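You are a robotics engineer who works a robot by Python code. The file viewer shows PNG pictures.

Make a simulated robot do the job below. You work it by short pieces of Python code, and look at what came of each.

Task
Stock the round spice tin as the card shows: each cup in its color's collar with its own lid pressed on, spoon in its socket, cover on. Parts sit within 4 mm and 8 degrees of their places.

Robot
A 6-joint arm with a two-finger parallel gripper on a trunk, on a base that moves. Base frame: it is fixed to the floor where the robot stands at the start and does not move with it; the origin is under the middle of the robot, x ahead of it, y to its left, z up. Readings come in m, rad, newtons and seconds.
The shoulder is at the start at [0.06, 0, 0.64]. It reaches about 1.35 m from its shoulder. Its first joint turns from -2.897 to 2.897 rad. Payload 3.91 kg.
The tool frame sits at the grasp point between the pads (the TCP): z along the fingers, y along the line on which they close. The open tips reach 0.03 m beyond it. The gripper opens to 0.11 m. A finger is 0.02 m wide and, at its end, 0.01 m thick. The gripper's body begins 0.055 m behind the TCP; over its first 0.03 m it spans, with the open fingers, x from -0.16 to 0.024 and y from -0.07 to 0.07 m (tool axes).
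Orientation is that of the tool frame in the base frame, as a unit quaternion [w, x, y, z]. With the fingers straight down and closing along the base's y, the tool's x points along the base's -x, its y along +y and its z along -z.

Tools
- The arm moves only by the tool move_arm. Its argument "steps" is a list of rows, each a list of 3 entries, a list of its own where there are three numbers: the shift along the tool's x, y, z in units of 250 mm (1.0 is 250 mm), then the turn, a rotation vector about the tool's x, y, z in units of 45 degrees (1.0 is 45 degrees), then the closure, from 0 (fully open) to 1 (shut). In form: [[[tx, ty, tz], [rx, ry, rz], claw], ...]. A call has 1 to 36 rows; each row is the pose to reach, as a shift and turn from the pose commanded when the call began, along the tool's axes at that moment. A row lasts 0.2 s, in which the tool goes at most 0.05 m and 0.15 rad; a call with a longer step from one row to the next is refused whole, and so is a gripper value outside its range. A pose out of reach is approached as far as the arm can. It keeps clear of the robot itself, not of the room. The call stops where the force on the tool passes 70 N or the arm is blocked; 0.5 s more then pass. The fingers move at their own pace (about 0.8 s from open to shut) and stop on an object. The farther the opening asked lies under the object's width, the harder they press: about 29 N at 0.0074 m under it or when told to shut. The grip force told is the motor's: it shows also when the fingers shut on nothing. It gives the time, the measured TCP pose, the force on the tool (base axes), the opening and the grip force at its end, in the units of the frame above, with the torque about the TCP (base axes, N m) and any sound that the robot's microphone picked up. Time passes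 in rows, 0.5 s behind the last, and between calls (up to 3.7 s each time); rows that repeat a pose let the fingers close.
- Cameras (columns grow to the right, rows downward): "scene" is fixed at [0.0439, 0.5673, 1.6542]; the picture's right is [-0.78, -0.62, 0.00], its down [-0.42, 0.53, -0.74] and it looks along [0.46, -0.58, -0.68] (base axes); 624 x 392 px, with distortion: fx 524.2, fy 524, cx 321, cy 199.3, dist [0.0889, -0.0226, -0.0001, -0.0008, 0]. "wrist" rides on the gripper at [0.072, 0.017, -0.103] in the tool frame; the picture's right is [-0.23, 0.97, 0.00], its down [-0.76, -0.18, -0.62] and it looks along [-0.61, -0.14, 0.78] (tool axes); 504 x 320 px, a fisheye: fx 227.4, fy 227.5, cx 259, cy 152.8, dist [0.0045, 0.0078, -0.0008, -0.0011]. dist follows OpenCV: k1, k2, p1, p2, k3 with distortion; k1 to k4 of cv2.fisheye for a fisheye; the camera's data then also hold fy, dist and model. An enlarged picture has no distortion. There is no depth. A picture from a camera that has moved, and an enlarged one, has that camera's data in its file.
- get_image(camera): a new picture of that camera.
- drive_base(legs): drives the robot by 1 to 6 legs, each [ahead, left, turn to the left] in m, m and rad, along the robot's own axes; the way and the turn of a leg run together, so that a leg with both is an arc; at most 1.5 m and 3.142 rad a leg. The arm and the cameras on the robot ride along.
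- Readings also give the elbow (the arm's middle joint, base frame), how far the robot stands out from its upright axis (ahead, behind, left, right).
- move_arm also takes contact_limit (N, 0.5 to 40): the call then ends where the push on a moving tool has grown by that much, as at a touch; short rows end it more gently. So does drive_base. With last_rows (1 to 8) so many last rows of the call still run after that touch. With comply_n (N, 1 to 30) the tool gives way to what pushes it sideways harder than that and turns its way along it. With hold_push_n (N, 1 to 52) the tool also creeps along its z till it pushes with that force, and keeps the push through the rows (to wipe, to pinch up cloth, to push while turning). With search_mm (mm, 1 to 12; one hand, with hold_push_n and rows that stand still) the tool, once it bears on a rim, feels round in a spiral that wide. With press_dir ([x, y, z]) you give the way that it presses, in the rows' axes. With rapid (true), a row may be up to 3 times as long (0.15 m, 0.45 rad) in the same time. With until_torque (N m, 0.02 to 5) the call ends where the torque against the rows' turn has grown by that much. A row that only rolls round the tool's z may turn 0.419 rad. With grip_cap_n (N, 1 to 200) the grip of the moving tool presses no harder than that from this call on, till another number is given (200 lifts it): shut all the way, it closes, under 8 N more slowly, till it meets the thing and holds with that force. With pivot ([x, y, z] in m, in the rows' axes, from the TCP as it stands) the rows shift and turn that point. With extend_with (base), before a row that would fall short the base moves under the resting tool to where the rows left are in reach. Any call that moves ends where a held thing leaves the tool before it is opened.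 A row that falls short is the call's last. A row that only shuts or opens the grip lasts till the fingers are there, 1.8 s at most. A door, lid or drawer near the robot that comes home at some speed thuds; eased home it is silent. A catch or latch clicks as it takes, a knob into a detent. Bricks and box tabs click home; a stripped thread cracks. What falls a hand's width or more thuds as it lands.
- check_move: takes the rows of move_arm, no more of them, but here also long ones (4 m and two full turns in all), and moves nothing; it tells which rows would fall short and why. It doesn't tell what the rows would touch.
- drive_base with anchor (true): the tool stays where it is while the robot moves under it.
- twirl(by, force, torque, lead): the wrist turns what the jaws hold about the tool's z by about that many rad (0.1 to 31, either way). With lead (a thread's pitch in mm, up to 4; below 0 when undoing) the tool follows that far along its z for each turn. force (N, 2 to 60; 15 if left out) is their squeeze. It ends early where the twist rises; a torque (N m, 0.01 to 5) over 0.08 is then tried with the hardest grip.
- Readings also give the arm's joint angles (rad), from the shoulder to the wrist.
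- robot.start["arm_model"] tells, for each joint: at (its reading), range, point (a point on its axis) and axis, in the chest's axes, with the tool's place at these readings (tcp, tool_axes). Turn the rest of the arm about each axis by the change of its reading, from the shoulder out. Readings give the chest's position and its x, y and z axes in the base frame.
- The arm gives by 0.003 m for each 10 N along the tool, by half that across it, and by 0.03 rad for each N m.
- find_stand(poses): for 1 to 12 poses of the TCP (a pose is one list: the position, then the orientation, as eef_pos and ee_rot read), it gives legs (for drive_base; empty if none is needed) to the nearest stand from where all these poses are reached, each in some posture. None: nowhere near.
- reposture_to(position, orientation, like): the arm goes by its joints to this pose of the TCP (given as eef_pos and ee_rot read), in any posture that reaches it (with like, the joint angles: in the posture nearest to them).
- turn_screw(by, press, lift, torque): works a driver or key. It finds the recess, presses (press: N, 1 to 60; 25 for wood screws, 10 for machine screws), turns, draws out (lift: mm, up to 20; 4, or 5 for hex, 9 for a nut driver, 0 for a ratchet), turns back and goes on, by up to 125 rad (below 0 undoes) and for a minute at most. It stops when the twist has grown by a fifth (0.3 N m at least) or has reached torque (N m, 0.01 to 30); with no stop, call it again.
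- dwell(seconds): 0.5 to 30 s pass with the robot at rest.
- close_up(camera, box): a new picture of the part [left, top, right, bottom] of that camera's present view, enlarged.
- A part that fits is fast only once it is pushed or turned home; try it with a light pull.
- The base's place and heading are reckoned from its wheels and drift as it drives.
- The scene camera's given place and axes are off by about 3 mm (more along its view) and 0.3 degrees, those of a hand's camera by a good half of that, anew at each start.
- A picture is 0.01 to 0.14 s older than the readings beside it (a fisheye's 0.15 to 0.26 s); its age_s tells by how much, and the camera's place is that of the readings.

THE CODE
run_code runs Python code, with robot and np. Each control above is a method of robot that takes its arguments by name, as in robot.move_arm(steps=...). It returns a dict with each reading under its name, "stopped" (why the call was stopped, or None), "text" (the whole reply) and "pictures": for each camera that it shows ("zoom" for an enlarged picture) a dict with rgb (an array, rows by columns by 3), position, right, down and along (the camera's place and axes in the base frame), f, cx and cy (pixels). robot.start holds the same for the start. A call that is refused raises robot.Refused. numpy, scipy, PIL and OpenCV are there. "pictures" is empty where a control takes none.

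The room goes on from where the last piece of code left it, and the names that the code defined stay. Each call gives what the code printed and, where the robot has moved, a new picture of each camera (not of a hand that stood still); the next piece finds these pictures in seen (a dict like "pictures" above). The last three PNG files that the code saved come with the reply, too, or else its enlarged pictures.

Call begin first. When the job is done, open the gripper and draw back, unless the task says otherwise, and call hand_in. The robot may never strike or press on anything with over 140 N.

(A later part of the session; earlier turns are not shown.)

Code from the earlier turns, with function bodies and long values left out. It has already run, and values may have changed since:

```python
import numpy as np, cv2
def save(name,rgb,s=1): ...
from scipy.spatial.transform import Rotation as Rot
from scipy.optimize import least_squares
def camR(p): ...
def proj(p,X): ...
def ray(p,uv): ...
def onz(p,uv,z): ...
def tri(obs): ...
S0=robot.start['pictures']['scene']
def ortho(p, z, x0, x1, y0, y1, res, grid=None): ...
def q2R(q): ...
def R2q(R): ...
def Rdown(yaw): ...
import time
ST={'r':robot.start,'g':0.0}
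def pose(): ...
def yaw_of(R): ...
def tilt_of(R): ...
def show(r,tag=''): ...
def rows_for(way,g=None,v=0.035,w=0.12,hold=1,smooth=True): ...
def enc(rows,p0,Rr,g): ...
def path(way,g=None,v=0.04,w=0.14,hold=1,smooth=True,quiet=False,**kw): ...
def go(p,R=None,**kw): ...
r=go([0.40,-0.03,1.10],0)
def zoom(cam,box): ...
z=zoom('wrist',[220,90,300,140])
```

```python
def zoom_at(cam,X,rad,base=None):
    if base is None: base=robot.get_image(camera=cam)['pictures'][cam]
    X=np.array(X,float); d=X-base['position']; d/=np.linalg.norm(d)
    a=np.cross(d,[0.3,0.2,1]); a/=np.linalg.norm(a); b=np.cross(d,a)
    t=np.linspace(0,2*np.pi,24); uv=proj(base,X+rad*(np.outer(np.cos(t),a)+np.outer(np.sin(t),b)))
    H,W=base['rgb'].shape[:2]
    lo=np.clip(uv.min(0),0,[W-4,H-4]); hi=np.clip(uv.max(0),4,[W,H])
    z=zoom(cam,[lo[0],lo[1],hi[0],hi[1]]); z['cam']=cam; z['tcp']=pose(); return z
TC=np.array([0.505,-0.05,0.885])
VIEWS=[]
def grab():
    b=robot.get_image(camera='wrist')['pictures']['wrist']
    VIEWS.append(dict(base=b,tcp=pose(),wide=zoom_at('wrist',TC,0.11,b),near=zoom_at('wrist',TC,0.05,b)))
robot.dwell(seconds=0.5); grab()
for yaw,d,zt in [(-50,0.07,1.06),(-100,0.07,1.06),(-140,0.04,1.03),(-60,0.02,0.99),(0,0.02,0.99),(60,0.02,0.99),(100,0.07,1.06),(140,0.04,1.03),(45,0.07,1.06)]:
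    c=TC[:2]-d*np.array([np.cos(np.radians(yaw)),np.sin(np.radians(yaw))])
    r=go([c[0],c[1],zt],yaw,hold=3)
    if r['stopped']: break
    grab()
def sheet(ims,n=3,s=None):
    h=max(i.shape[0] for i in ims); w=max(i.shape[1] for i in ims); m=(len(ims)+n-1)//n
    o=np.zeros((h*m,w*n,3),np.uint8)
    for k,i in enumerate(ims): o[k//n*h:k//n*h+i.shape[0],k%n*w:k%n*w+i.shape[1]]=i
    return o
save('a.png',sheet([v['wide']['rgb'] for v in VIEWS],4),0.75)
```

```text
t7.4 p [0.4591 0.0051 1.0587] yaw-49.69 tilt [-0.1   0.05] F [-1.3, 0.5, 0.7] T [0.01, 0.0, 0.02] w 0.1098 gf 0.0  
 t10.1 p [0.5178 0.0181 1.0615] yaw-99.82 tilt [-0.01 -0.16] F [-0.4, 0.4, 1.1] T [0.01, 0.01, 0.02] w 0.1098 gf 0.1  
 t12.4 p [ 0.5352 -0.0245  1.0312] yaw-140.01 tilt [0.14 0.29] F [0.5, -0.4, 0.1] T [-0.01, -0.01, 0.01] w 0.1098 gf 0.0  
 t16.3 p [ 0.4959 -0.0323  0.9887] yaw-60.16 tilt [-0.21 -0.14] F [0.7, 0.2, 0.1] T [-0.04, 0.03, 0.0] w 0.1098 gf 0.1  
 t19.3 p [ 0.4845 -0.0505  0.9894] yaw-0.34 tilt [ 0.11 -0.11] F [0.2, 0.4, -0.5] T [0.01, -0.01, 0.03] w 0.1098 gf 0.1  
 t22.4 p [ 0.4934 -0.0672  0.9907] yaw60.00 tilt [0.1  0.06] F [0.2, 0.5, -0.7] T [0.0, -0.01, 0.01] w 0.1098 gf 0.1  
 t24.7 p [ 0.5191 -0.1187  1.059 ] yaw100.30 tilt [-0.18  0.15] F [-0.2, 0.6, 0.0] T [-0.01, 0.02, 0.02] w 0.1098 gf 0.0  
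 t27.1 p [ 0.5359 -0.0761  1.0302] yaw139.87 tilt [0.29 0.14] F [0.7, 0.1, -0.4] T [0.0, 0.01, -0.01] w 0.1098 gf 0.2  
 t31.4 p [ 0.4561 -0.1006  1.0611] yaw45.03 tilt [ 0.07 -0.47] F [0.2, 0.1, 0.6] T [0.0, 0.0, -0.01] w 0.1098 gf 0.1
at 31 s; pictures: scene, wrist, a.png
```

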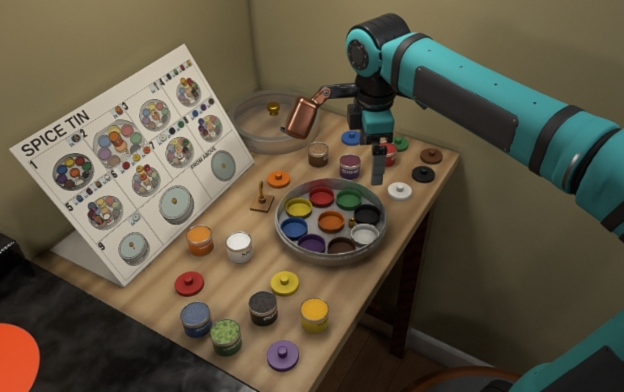

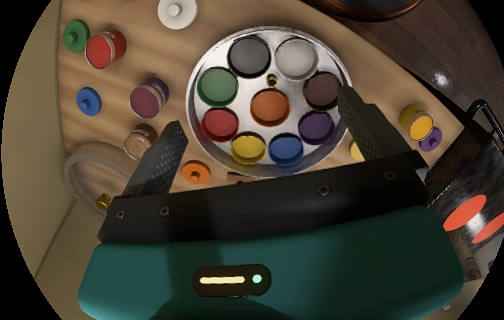

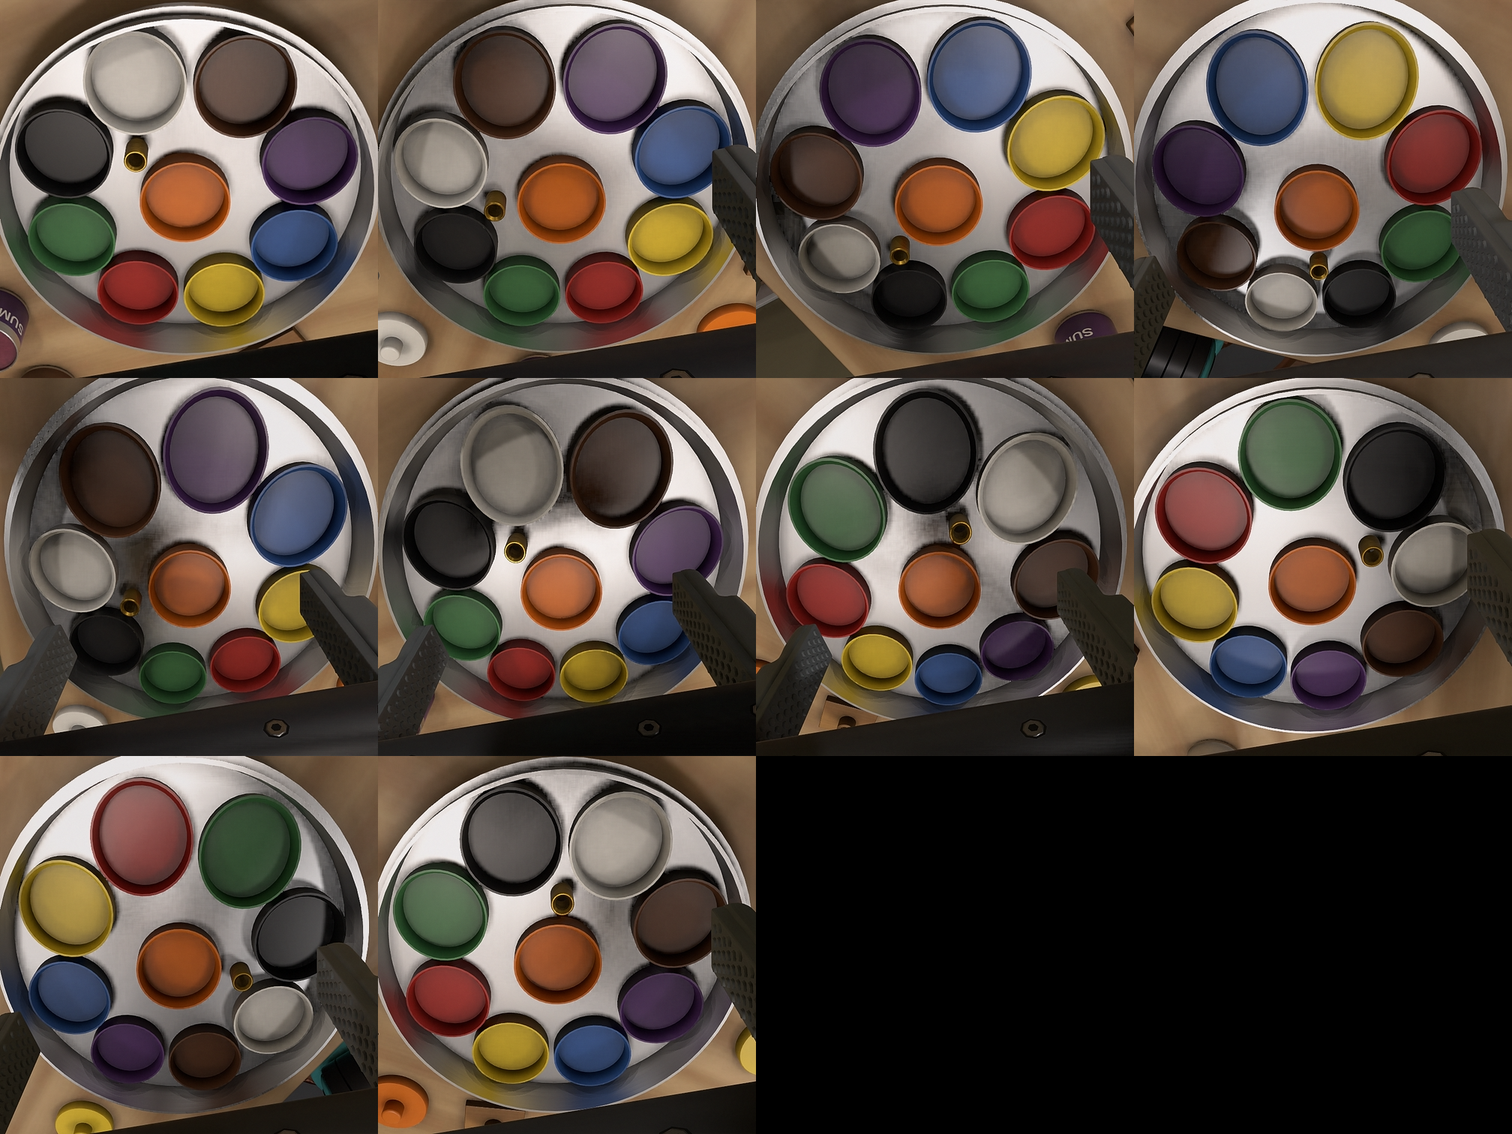

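```python
def samp(p,P,img=None):
    sh=P.shape[:-1]; uv=proj(p,P.reshape(-1,3)).astype(np.float32)
    im=p['rgb'].astype(np.float32) if img is None else img
    out=cv2.remap(im,uv[:,0].reshape(sh),uv[:,1].reshape(sh),cv2.INTER_CUBIC,borderMode=cv2.BORDER_REPLICATE)
    H,W=im.shape[:2]; ok=((uv[:,0]>1)&(uv[:,0]<W-2)&(uv[:,1]>1)&(uv[:,1]<H-2)).reshape(sh)
    return out,ok
ims=[ortho(v['near'],0.887,0.455,0.555,-0.10,0.0,0.00025,0.02) for v in VIEWS]
save('a.png',sheet(ims,4))
```

```text
at 31 s; pictures: a.png
```

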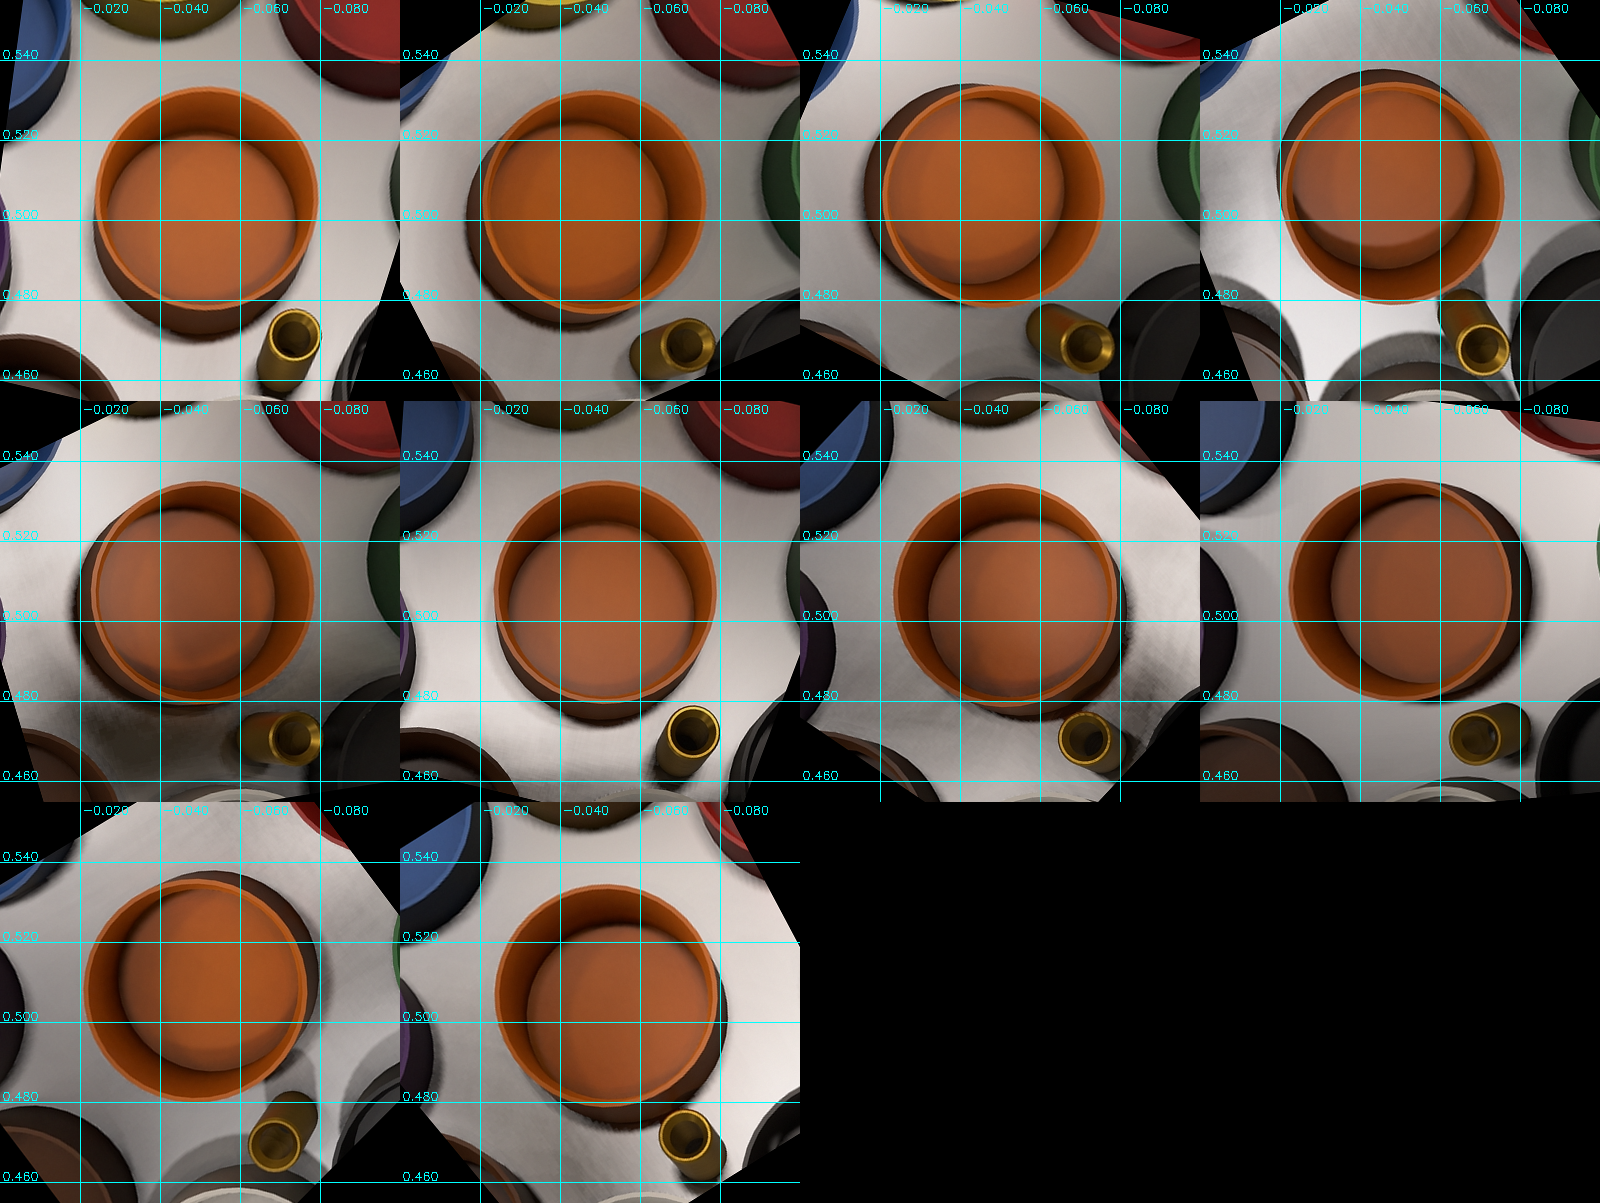

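```python
from scipy.optimize import minimize
from scipy.ndimage import gaussian_filter, map_coordinates
def gradfield(p,c,z,half,res=0.0002,sig=1.0,log=True):
    xs=np.arange(c[0]-half,c[0]+half,res); ys=np.arange(c[1]-half,c[1]+half,res)
    X,Y=np.meshgrid(xs,ys,indexing='ij'); im,ok=samp(p,np.stack([X,Y,np.full(X.shape,z)],-1))
    im=np.sqrt(np.clip(im,0,255)+8) if log else im/16
    gx=gaussian_filter(im,(sig,sig,0),order=(1,0,0)); gy=gaussian_filter(im,(sig,sig,0),order=(0,1,0))
    gx*=ok[...,None]; gy*=ok[...,None]
    return dict(gx=gx,gy=gy,x0=xs[0],y0=ys[0],res=res,ok=ok)
def circ_score(G,cx,cy,r,t,cap=0.5):
    i=((cx+r*np.cos(t))-G['x0'])/G['res']; j=((cy+r*np.sin(t))-G['y0'])/G['res']
    i=i.astype(np.float32).reshape(1,-1); j=j.astype(np.float32).reshape(1,-1)
    gx=cv2.remap(G['gx'],j,i,cv2.INTER_LINEAR)[0]; gy=cv2.remap(G['gy'],j,i,cv2.INTER_LINEAR)[0]
    g=np.linalg.norm(gx*np.cos(t)[:,None]+gy*np.sin(t)[:,None],axis=1)
    return np.mean(np.tanh(g/cap))
def fitcirc(p,c,z,r,srch=0.004,dr=0.0008,offs=(0,),t=None,res=0.0002,sig=1.0,cap=0.5,step=0.0005):
    t=np.linspace(0,2*np.pi,120,endpoint=False) if t is None else t
    half=r+srch+dr+0.003+max(offs)
    G=gradfield(p,c,z,half,res,sig); G2=gradfield(p,c,z,half,res,sig*2)
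    f=lambda G,x,cp: -np.mean([circ_score(G,x[0],x[1],x[2]+o,t,cp) for o in offs])
    cand=[]
    for dx in np.arange(-srch,srch+1e-9,step):
        for dy in np.arange(-srch,srch+1e-9,step):
            for rr in (np.arange(-dr,dr+1e-9,0.0004) if dr>0 else [0]):
                x=(c[0]+dx,c[1]+dy,r+rr); cand.append((f(G,x,cap),x))
    cand.sort(); best=None
    for s,x in cand[:4]:
        x=np.array(x)
        if dr>0:
            o=minimize(lambda u:f(G,x+u*1e-3,cap),np.zeros(3),method='Nelder-Mead',options=dict(initial_simplex=np.r_[np.zeros((1,3)),np.eye(3)*0.25],xatol=0.005,fatol=1e-5)); xx=x+o.x*1e-3
        else:
            o=minimize(lambda u:f(G,x+np.r_[u,0]*1e-3,cap),np.zeros(2),method='Nelder-Mead',options=dict(initial_simplex=np.r_[np.zeros((1,2)),np.eye(2)*0.25],xatol=0.005,fatol=1e-5)); xx=x+np.r_[o.x,0]*1e-3
        if best is None or o.fun<best[0]: best=(o.fun,xx)
    return best[1],-best[0]
t0=time.time()
for v in VIEWS:
    x,s=fitcirc(v['near'],[0.5065,-0.0505],0.887,0.0275,srch=0.003,dr=0.0004,offs=(0,-0.0012)); print(x*1000,s)
print(time.time()-t0)
save('a.png',ortho(VIEWS[0]['wide'],0.887,0.385,0.625,-0.17,0.07,0.00025,0.02))
```

```text
[505.5012 -51.5356  27.9039] 0.9868300359337199
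[504.634  -48.4379  27.948 ] 0.9728086438004324
[505.9416 -48.2875  27.8009] 0.9850094638258389
[506.7347 -48.1276  27.8696] 0.990881702892447
[507.2353 -50.4893  27.9029] 0.9896728691807085
[507.3255 -51.1967  27.8809] 0.9974524896227782
[506.5666 -51.1903  27.9491] 0.991679842142996
[507.9617 -49.9236  27.9153] 0.9867822090176803
[507.9619 -48.76    27.9541] 0.9759089840484108
[506.7285 -51.4148  27.8754] 0.9859902483547058
1.9067907333374023
at 31 s; pictures: a.png
```

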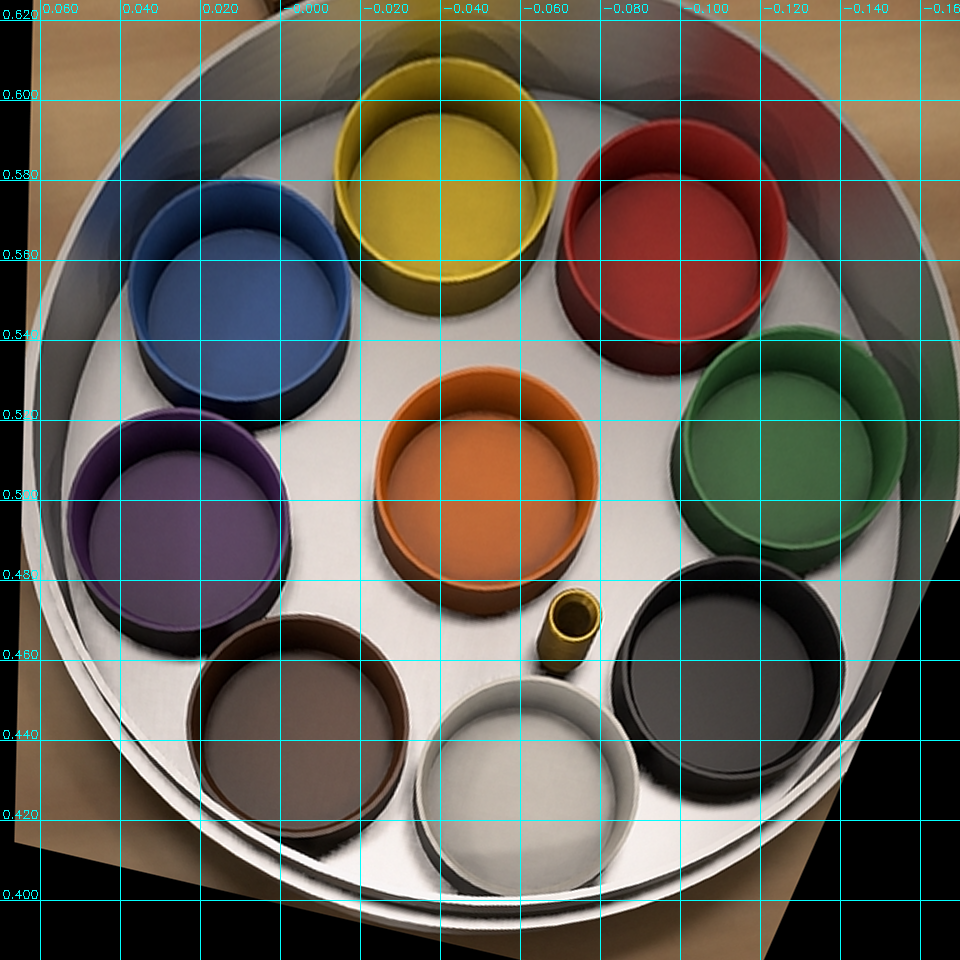

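```python
RING=['yellow','blue','purple','brown','white','black','green','red']
OBS=[]
for vi,v in enumerate(VIEWS):
    c0,s=fitcirc(v['near'],[0.5065,-0.0505],0.887,0.0279,srch=0.003,dr=0.0001,offs=(0,-0.0012))
    OBS.append((vi,'near',-1,c0,s))
    for k in range(8):
        a=np.radians(7.7+45*k); c=c0[:2]+0.0782*np.array([np.cos(a),np.sin(a)])
        x,s=fitcirc(v['wide'],c,0.887,0.0279,srch=0.002,dr=0.0001,offs=(0,-0.0012),cap=0.3)
        OBS.append((vi,'wide',k,x,s))
    print(vi,[ (round(o[3][2]*1000,2),round(o[4],2)) for o in OBS[-8:]])
def corr(p,d):
    q=dict(p); M=camR(p)
    q['position']=p['position']+M.T@d[:3]
    M2=Rot.from_rotvec(d[3:6]).as_matrix()@M
    q['right'],q['down'],q['along']=M2
    return q
tt=np.linspace(0,2*np.pi,12,endpoint=False)
PIX=[]
for vi,kind,k,x,s in OBS:
    if s<0.8 or abs(x[2]-0.0279)>0.0004: continue
    p=VIEWS[vi][kind]; PIX.append((vi,kind,k,proj(p,np.c_[x[0]+x[2]*np.cos(tt),x[1]+x[2]*np.sin(tt),np.full(12,0.887)])))
print(len(PIX))
def resid(u,det=False):
    d=u[:6]; cx,cy,z,Rr,ph,r=u[6:12]; out=[]; D={}
    for vi,kind,k,uv in PIX:
        P=onz(corr(VIEWS[vi][kind],d),uv,z); a=ph+np.pi/4*k
        c=np.array([cx,cy])+(0 if k<0 else Rr*np.array([np.cos(a),np.sin(a)]))
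        out.append((np.linalg.norm(P[:,:2]-c,axis=1)-r)*1000)
        D.setdefault(vi,[]).append((P[:,:2].mean(0)-c)*1000)
    if det: return D
    return np.r_[np.concatenate(out),d[:3]/0.002*0.5,d[3:]/0.003*0.5]
u0=np.r_[np.zeros(6),0.5065,-0.05,0.887,0.078,np.radians(7.7),0.0279]
o=least_squares(resid,u0,loss='soft_l1',f_scale=0.5,x_scale=1e-3)
print(o.x*1000, np.degrees(o.x[10]), np.std(resid(o.x)))
for vi,d in resid(o.x,True).items(): print(vi,np.round(yaw_of(VIEWS[vi]['tcp'][1])),np.mean(d,0),np.std(d,0))
```

```text
0 [(np.float64(27.97), np.float64(0.99)), (np.float64(27.94), np.float64(0.99)), (np.float64(27.97), np.float64(0.99)), (np.float64(27.89), np.float64(1.0)), (np.float64(27.92), np.float64(0.9)), (np.float64(27.99), np.float64(1.0)), (np.float64(27.93), np.float64(0.98)), (np.float64(28.02), np.float64(0.99))]
1 [(np.float64(28.08), np.float64(0.99)), (np.float64(27.9), np.float64(0.91)), (np.float64(27.92), np.float64(1.0)), (np.float64(27.9), np.float64(0.99)), (np.float64(27.9), np.float64(0.93)), (np.float64(27.86), np.float64(0.86)), (np.float64(28.0), np.float64(0.96)), (np.float64(28.0), np.float64(0.98))]
2 [(np.float64(27.79), np.float64(0.98)), (np.float64(27.78), np.float64(1.0)), (np.float64(27.71), np.float64(0.99)), (np.float64(27.84), np.float64(0.94)), (np.float64(27.96), np.float64(0.94)), (np.float64(27.74), np.float64(0.87)), (np.float64(27.87), np.float64(0.96)), (np.float64(27.84), np.float64(0.97))]
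3 [(np.float64(27.8), np.float64(1.0)), (np.float64(27.79), np.float64(1.0)), (np.float64(27.82), np.float64(0.96)), (np.float64(27.99), np.float64(0.87)), (np.float64(28.13), np.float64(0.93)), (np.float64(28.0), np.float64(0.89)), (np.float64(28.04), np.float64(0.85)), (np.float64(27.84), np.float64(0.97))]
4 [(np.float64(28.27), np.float64(0.74)), (np.float64(27.94), np.float64(1.0)), (np.float64(27.81), np.float64(0.99)), (np.float64(27.85), np.float64(0.96)), (np.float64(27.86), np.float64(0.96)), (np.float64(27.73), np.float64(0.74)), (np.float64(27.83), np.float64(0.92)), (np.float64(27.92), np.float64(0.97))]
5 [(np.float64(27.92), np.float64(0.98)), (np.float64(28.05), np.float64(0.89)), (np.float64(27.93), np.float64(0.89)), (np.float64(27.9), np.float64(0.99)), (np.float64(27.75), np.float64(0.89)), (np.float64(27.79), np.float64(0.95)), (np.float64(27.85), np.float64(0.86)), (np.float64(27.85), np.float64(0.98))]
6 [(np.float64(27.97), np.float64(0.99)), (np.float64(27.93), np.float64(0.98)), (np.float64(28.05), np.float64(0.84)), (np.float64(27.98), np.float64(0.84)), (np.float64(27.91), np.float64(0.88)), (np.float64(27.95), np.float64(0.99)), (np.float64(27.99), np.float64(1.0)), (np.float64(28.02), np.float64(0.94))]
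7 [(np.float64(28.04), np.float64(1.0)), (np.float64(28.0), np.float64(0.98)), (np.float64(27.95), np.float64(0.95)), (np.float64(27.98), np.float64(0.87)), (np.float64(27.72), np.float64(0.8)), (np.float64(27.93), np.float64(0.97)), (np.float64(27.94), np.float64(1.0)), (np.float64(27.87), np.float64(1.0))]
8 [(np.float64(27.9), np.float64(1.0)), (np.float64(27.99), np.float64(0.99)), (np.float64(27.96), np.float64(0.88)), (np.float64(27.95), np.float64(0.9)), (np.float64(28.03), np.float64(0.96)), (np.float64(27.89), np.float64(0.86)), (np.float64(27.88), np.float64(1.0)), (np.float64(27.9), np.float64(1.0))]
9 [(np.float64(27.94), np.float64(0.99)), (np.float64(27.92), np.float64(0.98)), (np.float64(27.93), np.float64(0.94)), (np.float64(27.89), np.float64(0.87)), (np.float64(27.86), np.float64(0.93)), (np.float64(27.88), np.float64(1.0)), (np.float64(27.97), np.float64(1.0)), (np.float64(27.9), np.float64(0.99))]
88
[ -0.3478   4.7502  -7.6452   4.4015  -6.261    2.1797 506.8123 -49.5735 895.4371  78.0319 136.3937  28.0665] 7.81478465719369 0.6459335656882301
0 -0.0 [ 0.2322 -0.4184] [0.2381 0.0926]
1 -50.0 [-0.6372  1.174 ] [0.2581 0.1234]
2 -100.0 [0.2103 0.1958] [0.2703 0.1553]
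3 -140.0 [0.0448 0.0668] [0.1462 0.1791]
4 -60.0 [ 1.3745 -0.8886] [0.0916 0.1333]
5 -0.0 [ 0.8683 -0.729 ] [0.0945 0.204 ]
6 60.0 [-0.7559 -0.7725] [0.1507 0.2358]
7 100.0 [-0.3062  0.3931] [0.0701 0.178 ]
8 140.0 [-0.0048  0.4661] [0.1221 0.1381]
9 45.0 [-0.3741 -0.0915] [0.1822 0.0974]
at 31 s; pictures: none, as the robot has not moved
```

```python
def resid_view(d,vi,m):
    cx,cy,z,Rr,ph,r=m; out=[]
    for vj,kind,k,uv in PIX:
        if vj!=vi: continue
        P=onz(corr(VIEWS[vi][kind],d),uv,z); a=ph+np.pi/4*k
        c=np.array([cx,cy])+(0 if k<0 else Rr*np.array([np.cos(a),np.sin(a)]))
        out.append((np.linalg.norm(P[:,:2]-c,axis=1)-r)*1000)
    return np.concatenate(out)
m=[0.5068,-0.0496,0.887,0.078,np.radians(7.8),0.0280]
for vi,v in enumerate(VIEWS):
    o1=least_squares(resid_view,np.zeros(6),args=(vi,m),x_scale=1e-3,loss='soft_l1',f_scale=0.15)
    q=corr(v['wide'],o1.x); p,R=v['tcp']
    Rw=camR(q).T@camR(v['wide'])
    tcp_true=q['position']+Rw@(p-v['wide']['position'])
    print(vi,round(yaw_of(R)),'camd',o1.x*1000,'rms %.3f'%np.std(o1.fun),'| world rot',Rot.from_matrix(Rw).as_rotvec()*1000,'dTCP',(tcp_true-p)*1000, 'tilt',tilt_of(R)*17.45)
for v in VIEWS:
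    p,R=v['tcp']; print(R.T@(v['wide']['position']-p), (R.T@camR(v['wide']).T)[:,2], v['base']['age_s'])
```

```text
0 0 camd [ 1.0326  1.4681 -0.4187 -1.7126 -3.4932  2.3573] rms 0.081 | world rot [1.6284 1.3828 4.0161] dTCP [1.0194 1.2671 1.1135] tilt [-1.9996  0.002 ]
1 -50 camd [ 1.5775  2.4026  0.4924 -1.5934 -0.5591  3.1334] rms 0.096 | world rot [0.728  2.075  2.7989] dTCP [ 2.3745 -1.044   0.9832] tilt [-1.8154  0.8406]
2 -100 camd [ 0.4511  2.3149 -1.7103 -3.0076 -3.238   2.6791] rms 0.103 | world rot [ 2.4352 -1.9634  4.1137] dTCP [ 0.6061 -0.7257  2.5605] tilt [-0.242  -2.8176]
3 -140 camd [ 0.8828  2.4551 -0.5595 -5.6822 -2.4523  3.5429] rms 0.121 | world rot [ 2.8067 -4.9666  4.2789] dTCP [-0.3566 -1.498   1.5377] tilt [2.3902 5.1241]
4 -60 camd [-0.4671 -0.3577 -1.6874 -0.2138 -2.9073  4.4667] rms 0.067 | world rot [0.078  0.5677 5.3029] dTCP [-0.5122  1.2618  1.0789] tilt [-3.7362 -2.4594]
5 0 camd [ 1.5537  0.0315 -1.6576 -1.0321 -0.9058  4.4086] rms 0.136 | world rot [-1.75    1.4835  4.0073] dTCP [-0.7102  1.8564  1.2335] tilt [ 1.9936 -2.0056]
6 60 camd [ 0.7389  1.5433  0.394  -1.2868 -1.8784  3.8002] rms 0.088 | world rot [-1.5503  0.2101  4.1446] dTCP [0.1982 1.614  0.56  ] tilt [1.7317 0.9999]
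7 100 camd [ 0.4594  0.4191 -0.8706  0.3685 -3.1549  4.2123] rms 0.118 | world rot [ 0.369  -0.1884  5.2593] dTCP [-0.8444 -0.1329  0.971 ] tilt [-3.0692  2.5617]
8 140 camd [ 1.3148  0.6482 -0.8746 -0.8227 -2.1654  4.5231] rms 0.095 | world rot [-0.0171 -1.4022  4.8845] dTCP [-1.1826 -1.0333  1.0179] tilt [5.1302 2.385 ]
9 45 camd [ 0.2263  1.4609 -0.8676 -0.5097 -4.7503  4.8594] rms 0.069 | world rot [0.3122 0.8612 6.7528] dTCP [0.0451 0.9984 1.5397] tilt [ 1.2152 -8.1525]
[ 0.0732  0.0155 -0.1038] [-0.6069 -0.1404  0.7823] 0.206
[ 0.0735  0.0162 -0.1055] [-0.6066 -0.1405  0.7825] 0.218
[ 0.0715  0.0164 -0.1022] [-0.6056 -0.1423  0.783 ] 0.214
[ 0.0721  0.0176 -0.1034] [-0.6061 -0.1425  0.7825] 0.21
[ 0.0715  0.0168 -0.1041] [-0.6076 -0.1413  0.7815] 0.221
[ 0.0726  0.0162 -0.1042] [-0.6066 -0.1405  0.7825] 0.233
[ 0.074   0.0162 -0.1042] [-0.6072 -0.1384  0.7824] 0.228
[ 0.073   0.0182 -0.1045] [-0.6066 -0.1427  0.7821] 0.224
[ 0.072   0.0175 -0.1047] [-0.6058 -0.1412  0.783 ] 0.22
[ 0.0736  0.0189 -0.1033] [-0.6053 -0.1433  0.783 ] 0.213
at 31 s; pictures: none, as the robot has not moved
```

```python
def camrel(r,p):
    R=q2R(r['ee_rot']); return R.T@(p['position']-np.array(r['eef_pos']))
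for i in range(3):
    r=robot.dwell(seconds=0.5); ST['r']=r; g=robot.get_image(camera='wrist'); p=g['pictures']['wrist']
    print(r['eef_pos'],r['ee_rot'],r['joint angles'],p['position'],p['along'],camrel(r,p))
print(g['text'], g.keys())
for i in range(6):
    r=robot.move_arm(steps=[[[0,0,0.004*(1 if i%2 else -1)*(i>1)],[0,0,0],0]]*3); ST['r']=r; p=r['pictures']['wrist']
    print(r['eef_pos'],r['ee_rot'],r['joint angles'],p['position'],p['along'],camrel(r,p),r['chest position'])
```

```text
[0.4561, -0.1006, 1.0611] [-0.001, -0.384, 0.923, -0.004] [0.244, -0.319, 0.0, 1.883, -0.009, 1.573, -1.03] [ 0.3906 -0.1386  1.1645] [ 0.5299  0.3207 -0.7851] [ 0.0736  0.019  -0.1032]
[0.4561, -0.1006, 1.0611] [-0.001, -0.384, 0.923, -0.004] [0.244, -0.319, 0.0, 1.883, -0.009, 1.573, -1.03] [ 0.3906 -0.1386  1.1645] [ 0.5298  0.3207 -0.7851] [ 0.0736  0.019  -0.1032]
[0.4561, -0.1006, 1.0611] [-0.001, -0.384, 0.923, -0.004] [0.244, -0.319, 0.0, 1.883, -0.009, 1.573, -1.03] [ 0.3906 -0.1386  1.1645] [ 0.5298  0.3207 -0.7851] [ 0.0736  0.019  -0.1032]
taken dict_keys(['stopped', 'text', 'taken', 'pictures'])
Traceback (most recent call last):
  File "code14", line 9, in <module>
    r=robot.move_arm(steps=[[[0,0,0.004*(1 if i%2 else -1)*(i>1)],[0,0,0],0]]*3); ST['r']=r; p=r['pictures']['wrist']
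                                                                                               ~~~~~~~~~~~~~^^^^^^^^^
KeyError: 'wrist'
at 34 s; pictures: scene, wrist
```

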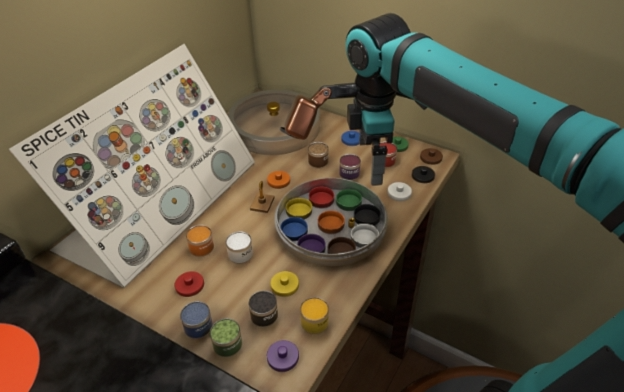

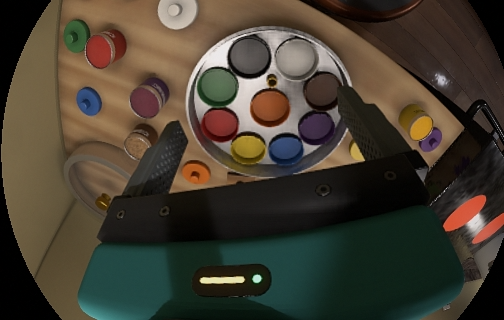

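```python
CMD={'p':pose()[0].copy(),'R':pose()[1].copy()}
LOG=[]
def meas(): 
    r=ST['r']; return np.array(r['eef_pos'],float), q2R(r['ee_rot'])
def pose(): return CMD['p'].copy(),CMD['R'].copy()
def path(way,g=None,v=0.04,w=0.14,hold=1,smooth=True,quiet=False,**kw):
    rows,g=rows_for(way,g,v,w,hold,smooth)
    while rows:
        p0,Rr=pose()
        ch,rows=rows[:36],rows[36:]
        r=robot.move_arm(steps=enc(ch,p0,Rr,g),**kw); ST['r']=r; ST['g']=g
        if r['stopped']:
            CMD['p'],CMD['R']=meas(); break
        CMD['p'],CMD['R']=ch[-1]
    pm,Rm=meas(); ep=(pm-CMD['p'])*1000; er=Rot.from_matrix(Rm@CMD['R'].T).as_rotvec()*1000
    LOG.append((CMD['p'].copy(),CMD['R'].copy(),ep,er))
    if not quiet or r['stopped']: show(r); print('   meas-cmd mm',np.round(ep,1),'mrad',np.round(er,1))
    return r
TIN=dict(c=np.array([0.5068,-0.0496]),z=0.887,R=0.078,ph=np.radians(7.8),r=0.028)
def collar(k):
    if isinstance(k,str): k=-1 if k=='orange' else RING.index(k)
    a=TIN['ph']+np.pi/4*k
    return TIN['c']+(0 if k<0 else TIN['R']*np.array([np.cos(a),np.sin(a)]))
def pnp_collars(p,ks=range(-1,8),smin=0.8):
    obs=[]
    for k in ks:
        x,s=fitcirc(p,collar(k),TIN['z'],0.0279,srch=0.003,dr=0.0001,offs=(0,-0.0012),cap=0.3)
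        if s>smin and abs(x[2]-0.028)<0.0005: obs.append((k,proj(p,np.c_[x[0]+x[2]*np.cos(tt),x[1]+x[2]*np.sin(tt),np.full(12,TIN['z'])])))
    f=lambda d: np.concatenate([(np.linalg.norm(onz(corr(p,d),uv,TIN['z'])[:,:2]-collar(k),axis=1)-TIN['r'])*1000 for k,uv in obs])
    o=least_squares(f,np.zeros(6),x_scale=1e-3,loss='soft_l1',f_scale=0.15)
    return corr(p,o.x),np.std(o.fun),len(obs)
TEST=[]
def probe():
    b=robot.get_image(camera='wrist')['pictures']['wrist']; z=zoom_at('wrist',TC,0.11,b)
    q,rms,n=pnp_collars(z); p,R=pose()
    # point at nominal TCP fixed in the camera frame
    TEST.append(dict(cmd=(p,R),meas=meas(),rep=z,q=q))
    tn=np.array([0.072,0.017,-0.103]); Mn=np.array([[-0.2270,0.9739,0],[-0.7627,-0.1778,-0.6219],[-0.6056,-0.1412,0.7831]])
    tcp=lambda q: q['position']-(camR(q).T@Mn)@tn
    print('cmd',p*1000,'meas-cmd',np.round((meas()[0]-p)*1000,1),'repcam-cmd',np.round((tcp(z)-p)*1000,1),'pnp-cmd',np.round((tcp(q)-p)*1000,2),'rot',np.round(Rot.from_matrix(camR(q).T@Mn@R.T).as_rotvec()*1000,1),n,round(rms,2))
go([0.475,-0.05,1.01],0,quiet=True); probe()
for d in [(0.002,0,0),(0.002,0,0),(-0.002,0,0),(-0.002,0,0),(0,0.002,0),(0,0.002,0),(0,-0.002,0),(0,-0.002,0),(0,0,-0.02),(0,0,0.02),(0,0,0.04),(0,0,-0.04)]:
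    go(CMD['p']+d,quiet=True); probe()
```

```text
cmd [ 475.  -50. 1010.] meas-cmd [-1.7  1.   0.1] repcam-cmd [-1.6 -1.1  1.3] pnp-cmd [-2.2  -0.19  3.69] rot [-0.6  4.7 27.2] 9 0.08
cmd [ 477.  -50. 1010.] meas-cmd [-1.9  0.7 -0.4] repcam-cmd [-2.2  0.5 -0. ] pnp-cmd [-3.6   1.09  2.2 ] rot [ 3.9 -1.4  2.7] 9 0.08
cmd [ 479.  -50. 1010.] meas-cmd [-1.8  1.2 -0.7] repcam-cmd [-1.9 -0.1  0.3] pnp-cmd [-3.08  1.73  2.2 ] rot [ 3.4 -2.4  4.1] 9 0.06
cmd [ 477.  -50. 1010.] meas-cmd [-1.3  1.1 -0.7] repcam-cmd [-2.   0.4  1.9] pnp-cmd [-0.59  1.9   2.49] rot [ 3.3 -0.   3.4] 9 0.09
cmd [ 475.  -50. 1010.] meas-cmd [-1.3  1.1 -1. ] repcam-cmd [-2.3 -0.   2.9] pnp-cmd [-1.1   1.44  2.26] rot [ 3.4 -1.3  4. ] 9 0.07
cmd [ 475.  -48. 1010.] meas-cmd [-0.9  0.8 -0.3] repcam-cmd [-2.8 -0.5  1.2] pnp-cmd [-2.23  0.37  2.1 ] rot [ 1.4 -1.8  4. ] 9 0.07
cmd [ 475.  -46. 1010.] meas-cmd [-2.  -0.4 -0.3] repcam-cmd [-2.1 -0.8  1.2] pnp-cmd [-1.57 -0.39  2.15] rot [ 3.3 -1.6  3.9] 9 0.09
cmd [ 475.  -48. 1010.] meas-cmd [-1.8  1.1 -0.3] repcam-cmd [-2.2  0.5 -0.4] pnp-cmd [-1.61  2.8   2.12] rot [ 3.5 -1.2  3.7] 9 0.09
cmd [ 475.  -50. 1010.] meas-cmd [-1.8  1.6 -1.2] repcam-cmd [-0.5  1.1  1.1] pnp-cmd [-1.75  3.52  2.  ] rot [ 2.6 -1.9  3.8] 9 0.09
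cmd [475. -50. 990.] meas-cmd [-2.8  1.1  0.3] repcam-cmd [-1.8  1.6  2.5] pnp-cmd [-1.97  1.85  2.46] rot [ 4.8 -2.6  4. ] 9 0.09
cmd [ 475.  -50. 1010.] meas-cmd [-1.3  2.5 -0.2] repcam-cmd [-1.5  2.1 -0.3] pnp-cmd [-1.91  3.3   2.22] rot [ 1.3 -1.6  3.4] 9 0.07
cmd [ 475.  -50. 1050.] meas-cmd [-0.2  1.8  0.2] repcam-cmd [-0.3  1.2  1.4] pnp-cmd [-2.36  1.6  -1.91] rot [ 6.1 -6.3  5.5] 8 0.44
cmd [ 475.  -50. 1010.] meas-cmd [-0.2  1.8 -0.6] repcam-cmd [-1.5  1.8  1.5] pnp-cmd [-1.44  1.48  4.1 ] rot [5.  0.4 4.8] 9 0.08
at 44 s; pictures: scene, wrist, 100_zoom.png, 103_zoom.png, 106_zoom.png
```

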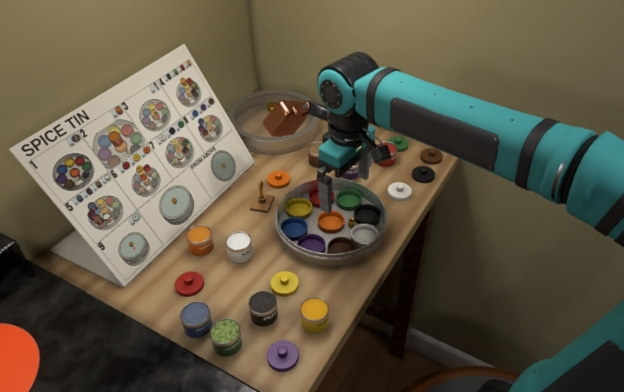

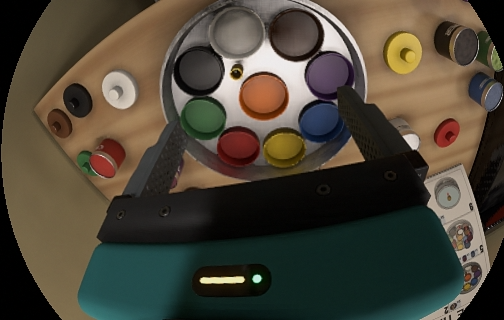

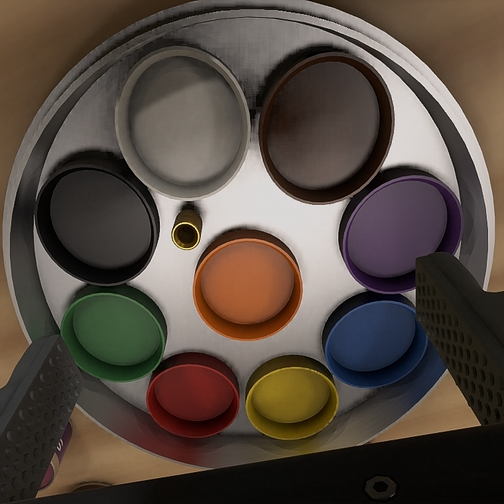

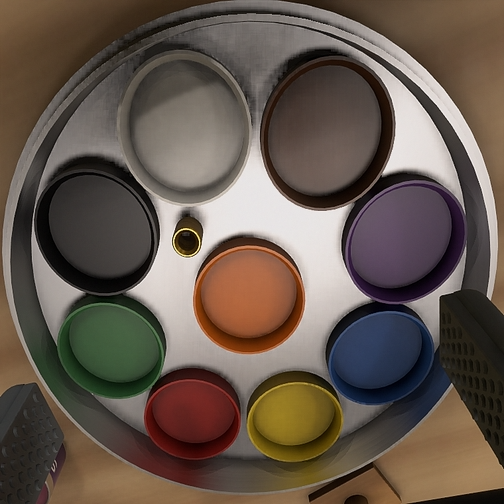

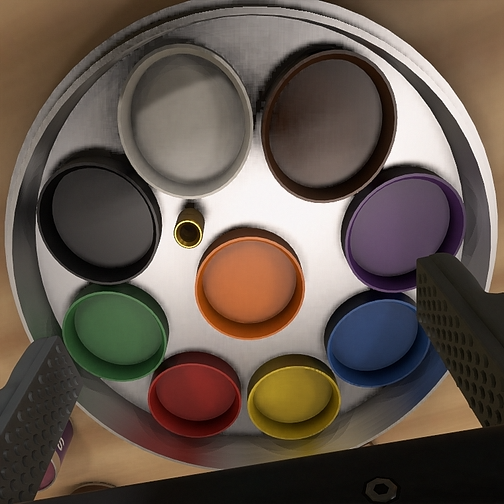

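```python
def settle(s=1.0):
    r=robot.dwell(seconds=s); ST['r']=r; return r
settle(); probe()
for d in [(0.002,0,0),(0.002,0,0),(-0.002,0,0),(-0.002,0,0),(0,0.002,0),(0,0.002,0),(0,-0.002,0),(0,-0.002,0),(0,0,-0.02),(0,0,0.02),(0,0,0.04),(0,0,-0.04)]:
    go(CMD['p']+d,quiet=True); settle(); probe()
save('a.png',np.zeros((8,8,3),np.uint8))
```

```text
cmd [ 475.  -50. 1010.] meas-cmd [ 0.   1.6 -0.4] repcam-cmd [-1.3  1.6  1.7] pnp-cmd [-1.9   1.96  2.47] rot [3.4 0.2 3.6] 9 0.08
cmd [ 477.  -50. 1010.] meas-cmd [ 0.8  2.1 -0.6] repcam-cmd [-1.6  1.9  1.3] pnp-cmd [-1.22  2.29  2.61] rot [3.3 1.1 3.8] 9 0.06
cmd [ 479.  -50. 1010.] meas-cmd [-0.2  2.7 -0.1] repcam-cmd [-1.8  2.7  0.7] pnp-cmd [-1.65  2.13  2.68] rot [3.7 0.  4. ] 9 0.09
cmd [ 477.  -50. 1010.] meas-cmd [-1.1  2.1 -0.6] repcam-cmd [-1.6  2.4 -0.1] pnp-cmd [-1.37  2.34  2.64] rot [4.1 0.2 3.8] 9 0.08
cmd [ 475.  -50. 1010.] meas-cmd [-1.7  2.6  0.4] repcam-cmd [-2.1  0.7  0.8] pnp-cmd [-1.82  2.19  2.72] rot [2.9 1.8 3.6] 9 0.07
cmd [ 475.  -48. 1010.] meas-cmd [-0.8  1.6  0.1] repcam-cmd [-1.6  1.6  1.8] pnp-cmd [-1.28  2.15  2.68] rot [3.6 1.6 3.9] 9 0.08
cmd [ 475.  -46. 1010.] meas-cmd [-1.6  1.6 -0.1] repcam-cmd [-1.2  0.6  2. ] pnp-cmd [-1.71  1.63  2.67] rot [3.7 0.8 3.7] 9 0.06
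cmd [ 475.  -48. 1010.] meas-cmd [-2.2  1.6  0.2] repcam-cmd [-2.2  2.3  1.7] pnp-cmd [-2.15  2.55  2.75] rot [2.4 1.6 3.8] 9 0.08
cmd [ 475.  -50. 1010.] meas-cmd [-1.8  0.8 -0.6] repcam-cmd [-1.8  0.9  1. ] pnp-cmd [-1.6   1.66  2.78] rot [4.2 2.4 4.1] 9 0.11
cmd [475. -50. 990.] meas-cmd [-0.8  1.5  0.6] repcam-cmd [-1.7 -0.4  0.6] pnp-cmd [-2.38  1.85  2.24] rot [ 3.6 -0.9  4.8] 9 0.11
cmd [ 475.  -50. 1010.] meas-cmd [-1.9  2.3 -0.5] repcam-cmd [-2.4  1.3  0.9] pnp-cmd [-1.34  2.68  2.29] rot [3.3 0.7 3.9] 9 0.1
cmd [ 475.  -50. 1050.] meas-cmd [-0.8  1.4  0.2] repcam-cmd [-1.1  0.4  1.4] pnp-cmd [-1.2   1.41  1.79] rot [2.6 0.6 3.4] 9 0.06
cmd [ 475.  -50. 1010.] meas-cmd [-1.6  0.9  0. ] repcam-cmd [-2.2  0.1  0.4] pnp-cmd [-2.06  1.55  1.94] rot [ 2.8 -0.8  3.7] 9 0.08
at 65 s; pictures: scene, wrist, a.png
```

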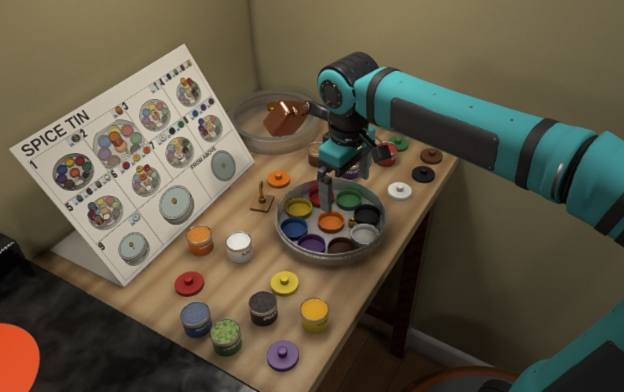

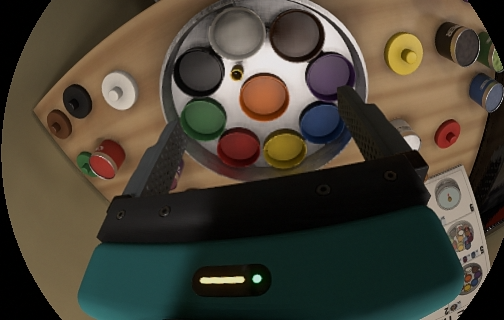

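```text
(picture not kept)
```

```python
def resync(n=12):
    ep=np.mean([l[2] for l in LOG[-n:]],0)/1000; er=np.mean([l[3] for l in LOG[-n:]],0)/1000
    CMD['p']=CMD['p']+ep; CMD['R']=Rot.from_rotvec(er).as_matrix()@CMD['R']; print('resync',ep*1000,er*1000); LOG.clear()
print(np.std([l[2] for l in LOG[-12:]],0),np.std([l[3] for l in LOG[-12:]],0))
resync(24)
def Rtilt(yaw,pitch=0,roll=0): return Rdown(yaw)@Rot.from_euler('yx',[pitch,roll],degrees=True).as_matrix()
HE=[]
for yaw,pit,rol,dist in [(0,0,0,0.12),(0,18,0,0.15),(0,-15,0,0.16),(0,0,18,0.15),(0,0,-18,0.15),(-45,0,0,0.12),(-90,0,0,0.12),(-135,0,0,0.12),(-90,15,0,0.15),(-20,0,0,0.17),(45,0,0,0.12),(90,0,0,0.12),(135,0,0,0.12),(90,15,0,0.15),(20,0,0,0.10)]:
    R=Rtilt(yaw,pit,rol); p=TC-R@np.array([-0.03*dist/0.12,0,dist])
    r=go(p,R,quiet=True)
    if r['stopped']: break
    settle(); b=robot.get_image(camera='wrist')['pictures']['wrist']; z=zoom_at('wrist',TC,0.11,b)
    q,rms,n=pnp_collars(z); HE.append(dict(cmd=pose(),meas=meas(),rep=z,q=q,base=b))
    pm,Rm=meas()
    print(yaw,pit,rol,p,n,round(rms,2),'meas-cmd',np.round((pm-p)*1000,1),np.round(Rot.from_matrix(Rm@R.T).as_rotvec()*1000,1),'cam in tool',np.round(R.T@(q['position']-p)*1000,1))
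def he_res(u,det=False):
    t=u[:3]; M=Rot.from_rotvec(u[3:6]).as_matrix()@Mn; out=[]
    Rw=Rot.from_rotvec(u[9:12]).as_matrix()
    for h in HE:
        p,R=h['cmd']; q=h['q']
        cp=TC+u[6:9]+Rw@(q['position']-TC); cM=camR(q)@Rw.T
        Rt=cM.T@M; pt=cp-Rt@t
        out.append(np.r_[(pt-p)*1000,Rot.from_matrix(Rt@R.T).as_rotvec()*1000*0.3])
    return np.array(out) if det else np.concatenate(out)
Mn=camR(dict(right=[-0.2270,0.9739,0],down=[-0.7627,-0.1778,-0.6219],along=[-0.6056,-0.1412,0.7831]))
o=least_squares(he_res,np.r_[0.072,0.017,-0.103,np.zeros(9)],x_scale=1e-3,loss='soft_l1',f_scale=0.5)
print(o.x*1000); print(np.round(he_res(o.x,True),2))
save('a.png',np.zeros((8,8,3),np.uint8))
```

```text
[0.7984 0.471  0.3861] [0.5528 0.     0.5528]
resync [-1.3417  1.4125 -0.2375] [ 2.0833 -1.1667 -1.9167]
0 0 0 [ 0.475 -0.05   1.005] 9 0.09 meas-cmd [ 0.5 -0.6  0.1] [4. 0. 0.] cam in tool [  71.9   17.  -106.1]
0 18 0 [ 0.5157 -0.05    1.0392] 9 0.08 meas-cmd [ 0.  -1.4 -0.3] [ 2.   3.3 -0.3] cam in tool [  71.7   16.8 -105.3]
0 -15 0 [ 0.425  -0.05    1.0292] 9 0.1 meas-cmd [-1.9  1.1  0.5] [3.7 3.2 2.5] cam in tool [  72.3   17.4 -106.3]
0 0 18 [ 0.4675 -0.0036  1.0277] 9 0.1 meas-cmd [ 0.8  0.7 -0.1] [-3.3  2.6  3.6] cam in tool [  71.8   17.3 -105.7]
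0 0 -18 [ 0.4675 -0.0964  1.0277] 9 0.08 meas-cmd [ 0.3 -1.   0.1] [3.3 3.6 2.6] cam in tool [  71.4   17.  -106.1]
-45 0 0 [ 0.4838 -0.0288  1.005 ] 9 0.12 meas-cmd [ 0.7 -0.9 -0.4] [-0.3  4.5 -0.5] cam in tool [  71.9   18.1 -105.3]
-90 0 0 [ 0.505 -0.02   1.005] 9 0.1 meas-cmd [ 0.   1.6 -0.6] [2.8 5.7 2.8] cam in tool [  71.3   18.  -105.7]
-135 0 0 [ 0.5262 -0.0288  1.005 ] 9 0.09 meas-cmd [-0.8 -0.1 -1.3] [2.9 3.4 3.1] cam in tool [  71.8   18.1 -105. ]
-90 15 0 [ 0.505  -0.0526  1.0396] 9 0.1 meas-cmd [-1.   0.8  0.1] [-1.   5.8 -0.7] cam in tool [  71.8   18.4 -105.3]
-20 0 0 [ 0.4651 -0.0355  1.055 ] 9 0.09 meas-cmd [ 1.2 -0.7  1.2] [2.3 1.6 1.3] cam in tool [  71.3   16.2 -105.6]
45 0 0 [ 0.4838 -0.0712  1.005 ] 9 0.06 meas-cmd [ 0.6 -0.5 -1.4] [ 4.   6.  -1.4] cam in tool [  73.2   16.2 -104.7]
90 0 0 [ 0.505 -0.08   1.005] 9 0.13 meas-cmd [-0.6 -0.2  0.1] [-2.8  5.7 -2.8] cam in tool [  72.2   18.2 -106.1]
135 0 0 [ 0.5262 -0.0712  1.005 ] 9 0.09 meas-cmd [ 1.1  0.5 -0.8] [ 2.3  5.5 -3.1] cam in tool [  72.9   18.3 -104.9]
90 15 0 [ 0.505  -0.0474  1.0396] 9 0.06 meas-cmd [0.3 0.9 0.7] [-2.   2.1 -6. ] cam in tool [  72.7   17.8 -104.9]
20 0 0 [ 0.4815 -0.0586  0.985 ] 9 0.11 meas-cmd [-0.4 -0.   0.5] [-0.7  3.9  0.6] cam in tool [  72.4   17.2 -105.7]
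[  72.1126   18.1257 -105.7318    0.1896    0.4288    0.6083    0.7551    0.3171    0.4511   -1.5979   -4.3036   -3.8085]
[[ 0.26  0.11  0.49  0.51 -0.65 -0.18]
 [-0.11 -0.44 -0.26  0.02 -0.03 -0.02]
 [-0.62  0.8   0.01  0.48  0.53 -0.02]
 [ 0.46  0.14  0.2  -1.18  0.36  0.85]
 [ 0.24  0.09  0.09  0.3  -0.12  0.08]
 [ 0.37  0.32 -0.11 -1.24 -0.28 -0.06]
 [-0.08  0.1   0.17  0.88  0.59  0.48]
 [-0.18 -0.02 -0.05 -0.08 -0.03  0.38]
 [-0.17  0.26  0.06 -0.49  0.48  0.08]
 [ 0.16 -0.55 -0.23  0.81 -0.52  0.41]
 [ 0.06 -0.65 -0.77  1.12  0.24  0.32]
 [-0.52  0.11  0.57 -1.44 -0.04 -0.75]
 [ 0.01 -0.08  0.01  0.09 -0.03 -0.75]
 [ 0.14 -0.11 -0.26 -0.32 -0.68 -0.92]
 [-0.18 -0.16  0.01 -0.41  0.01 -0.11]]
at 113 s; pictures: scene, wrist, a.png
```

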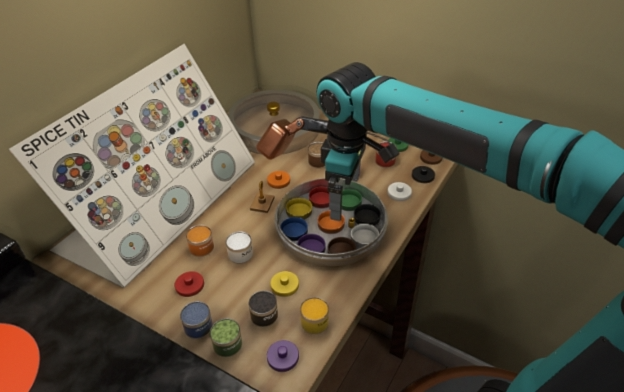

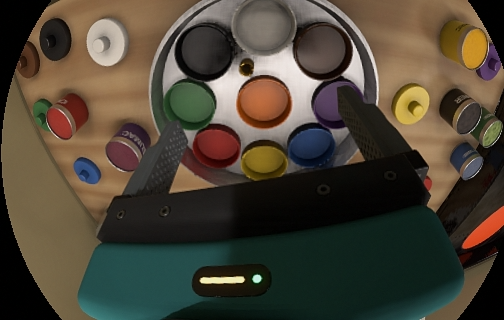

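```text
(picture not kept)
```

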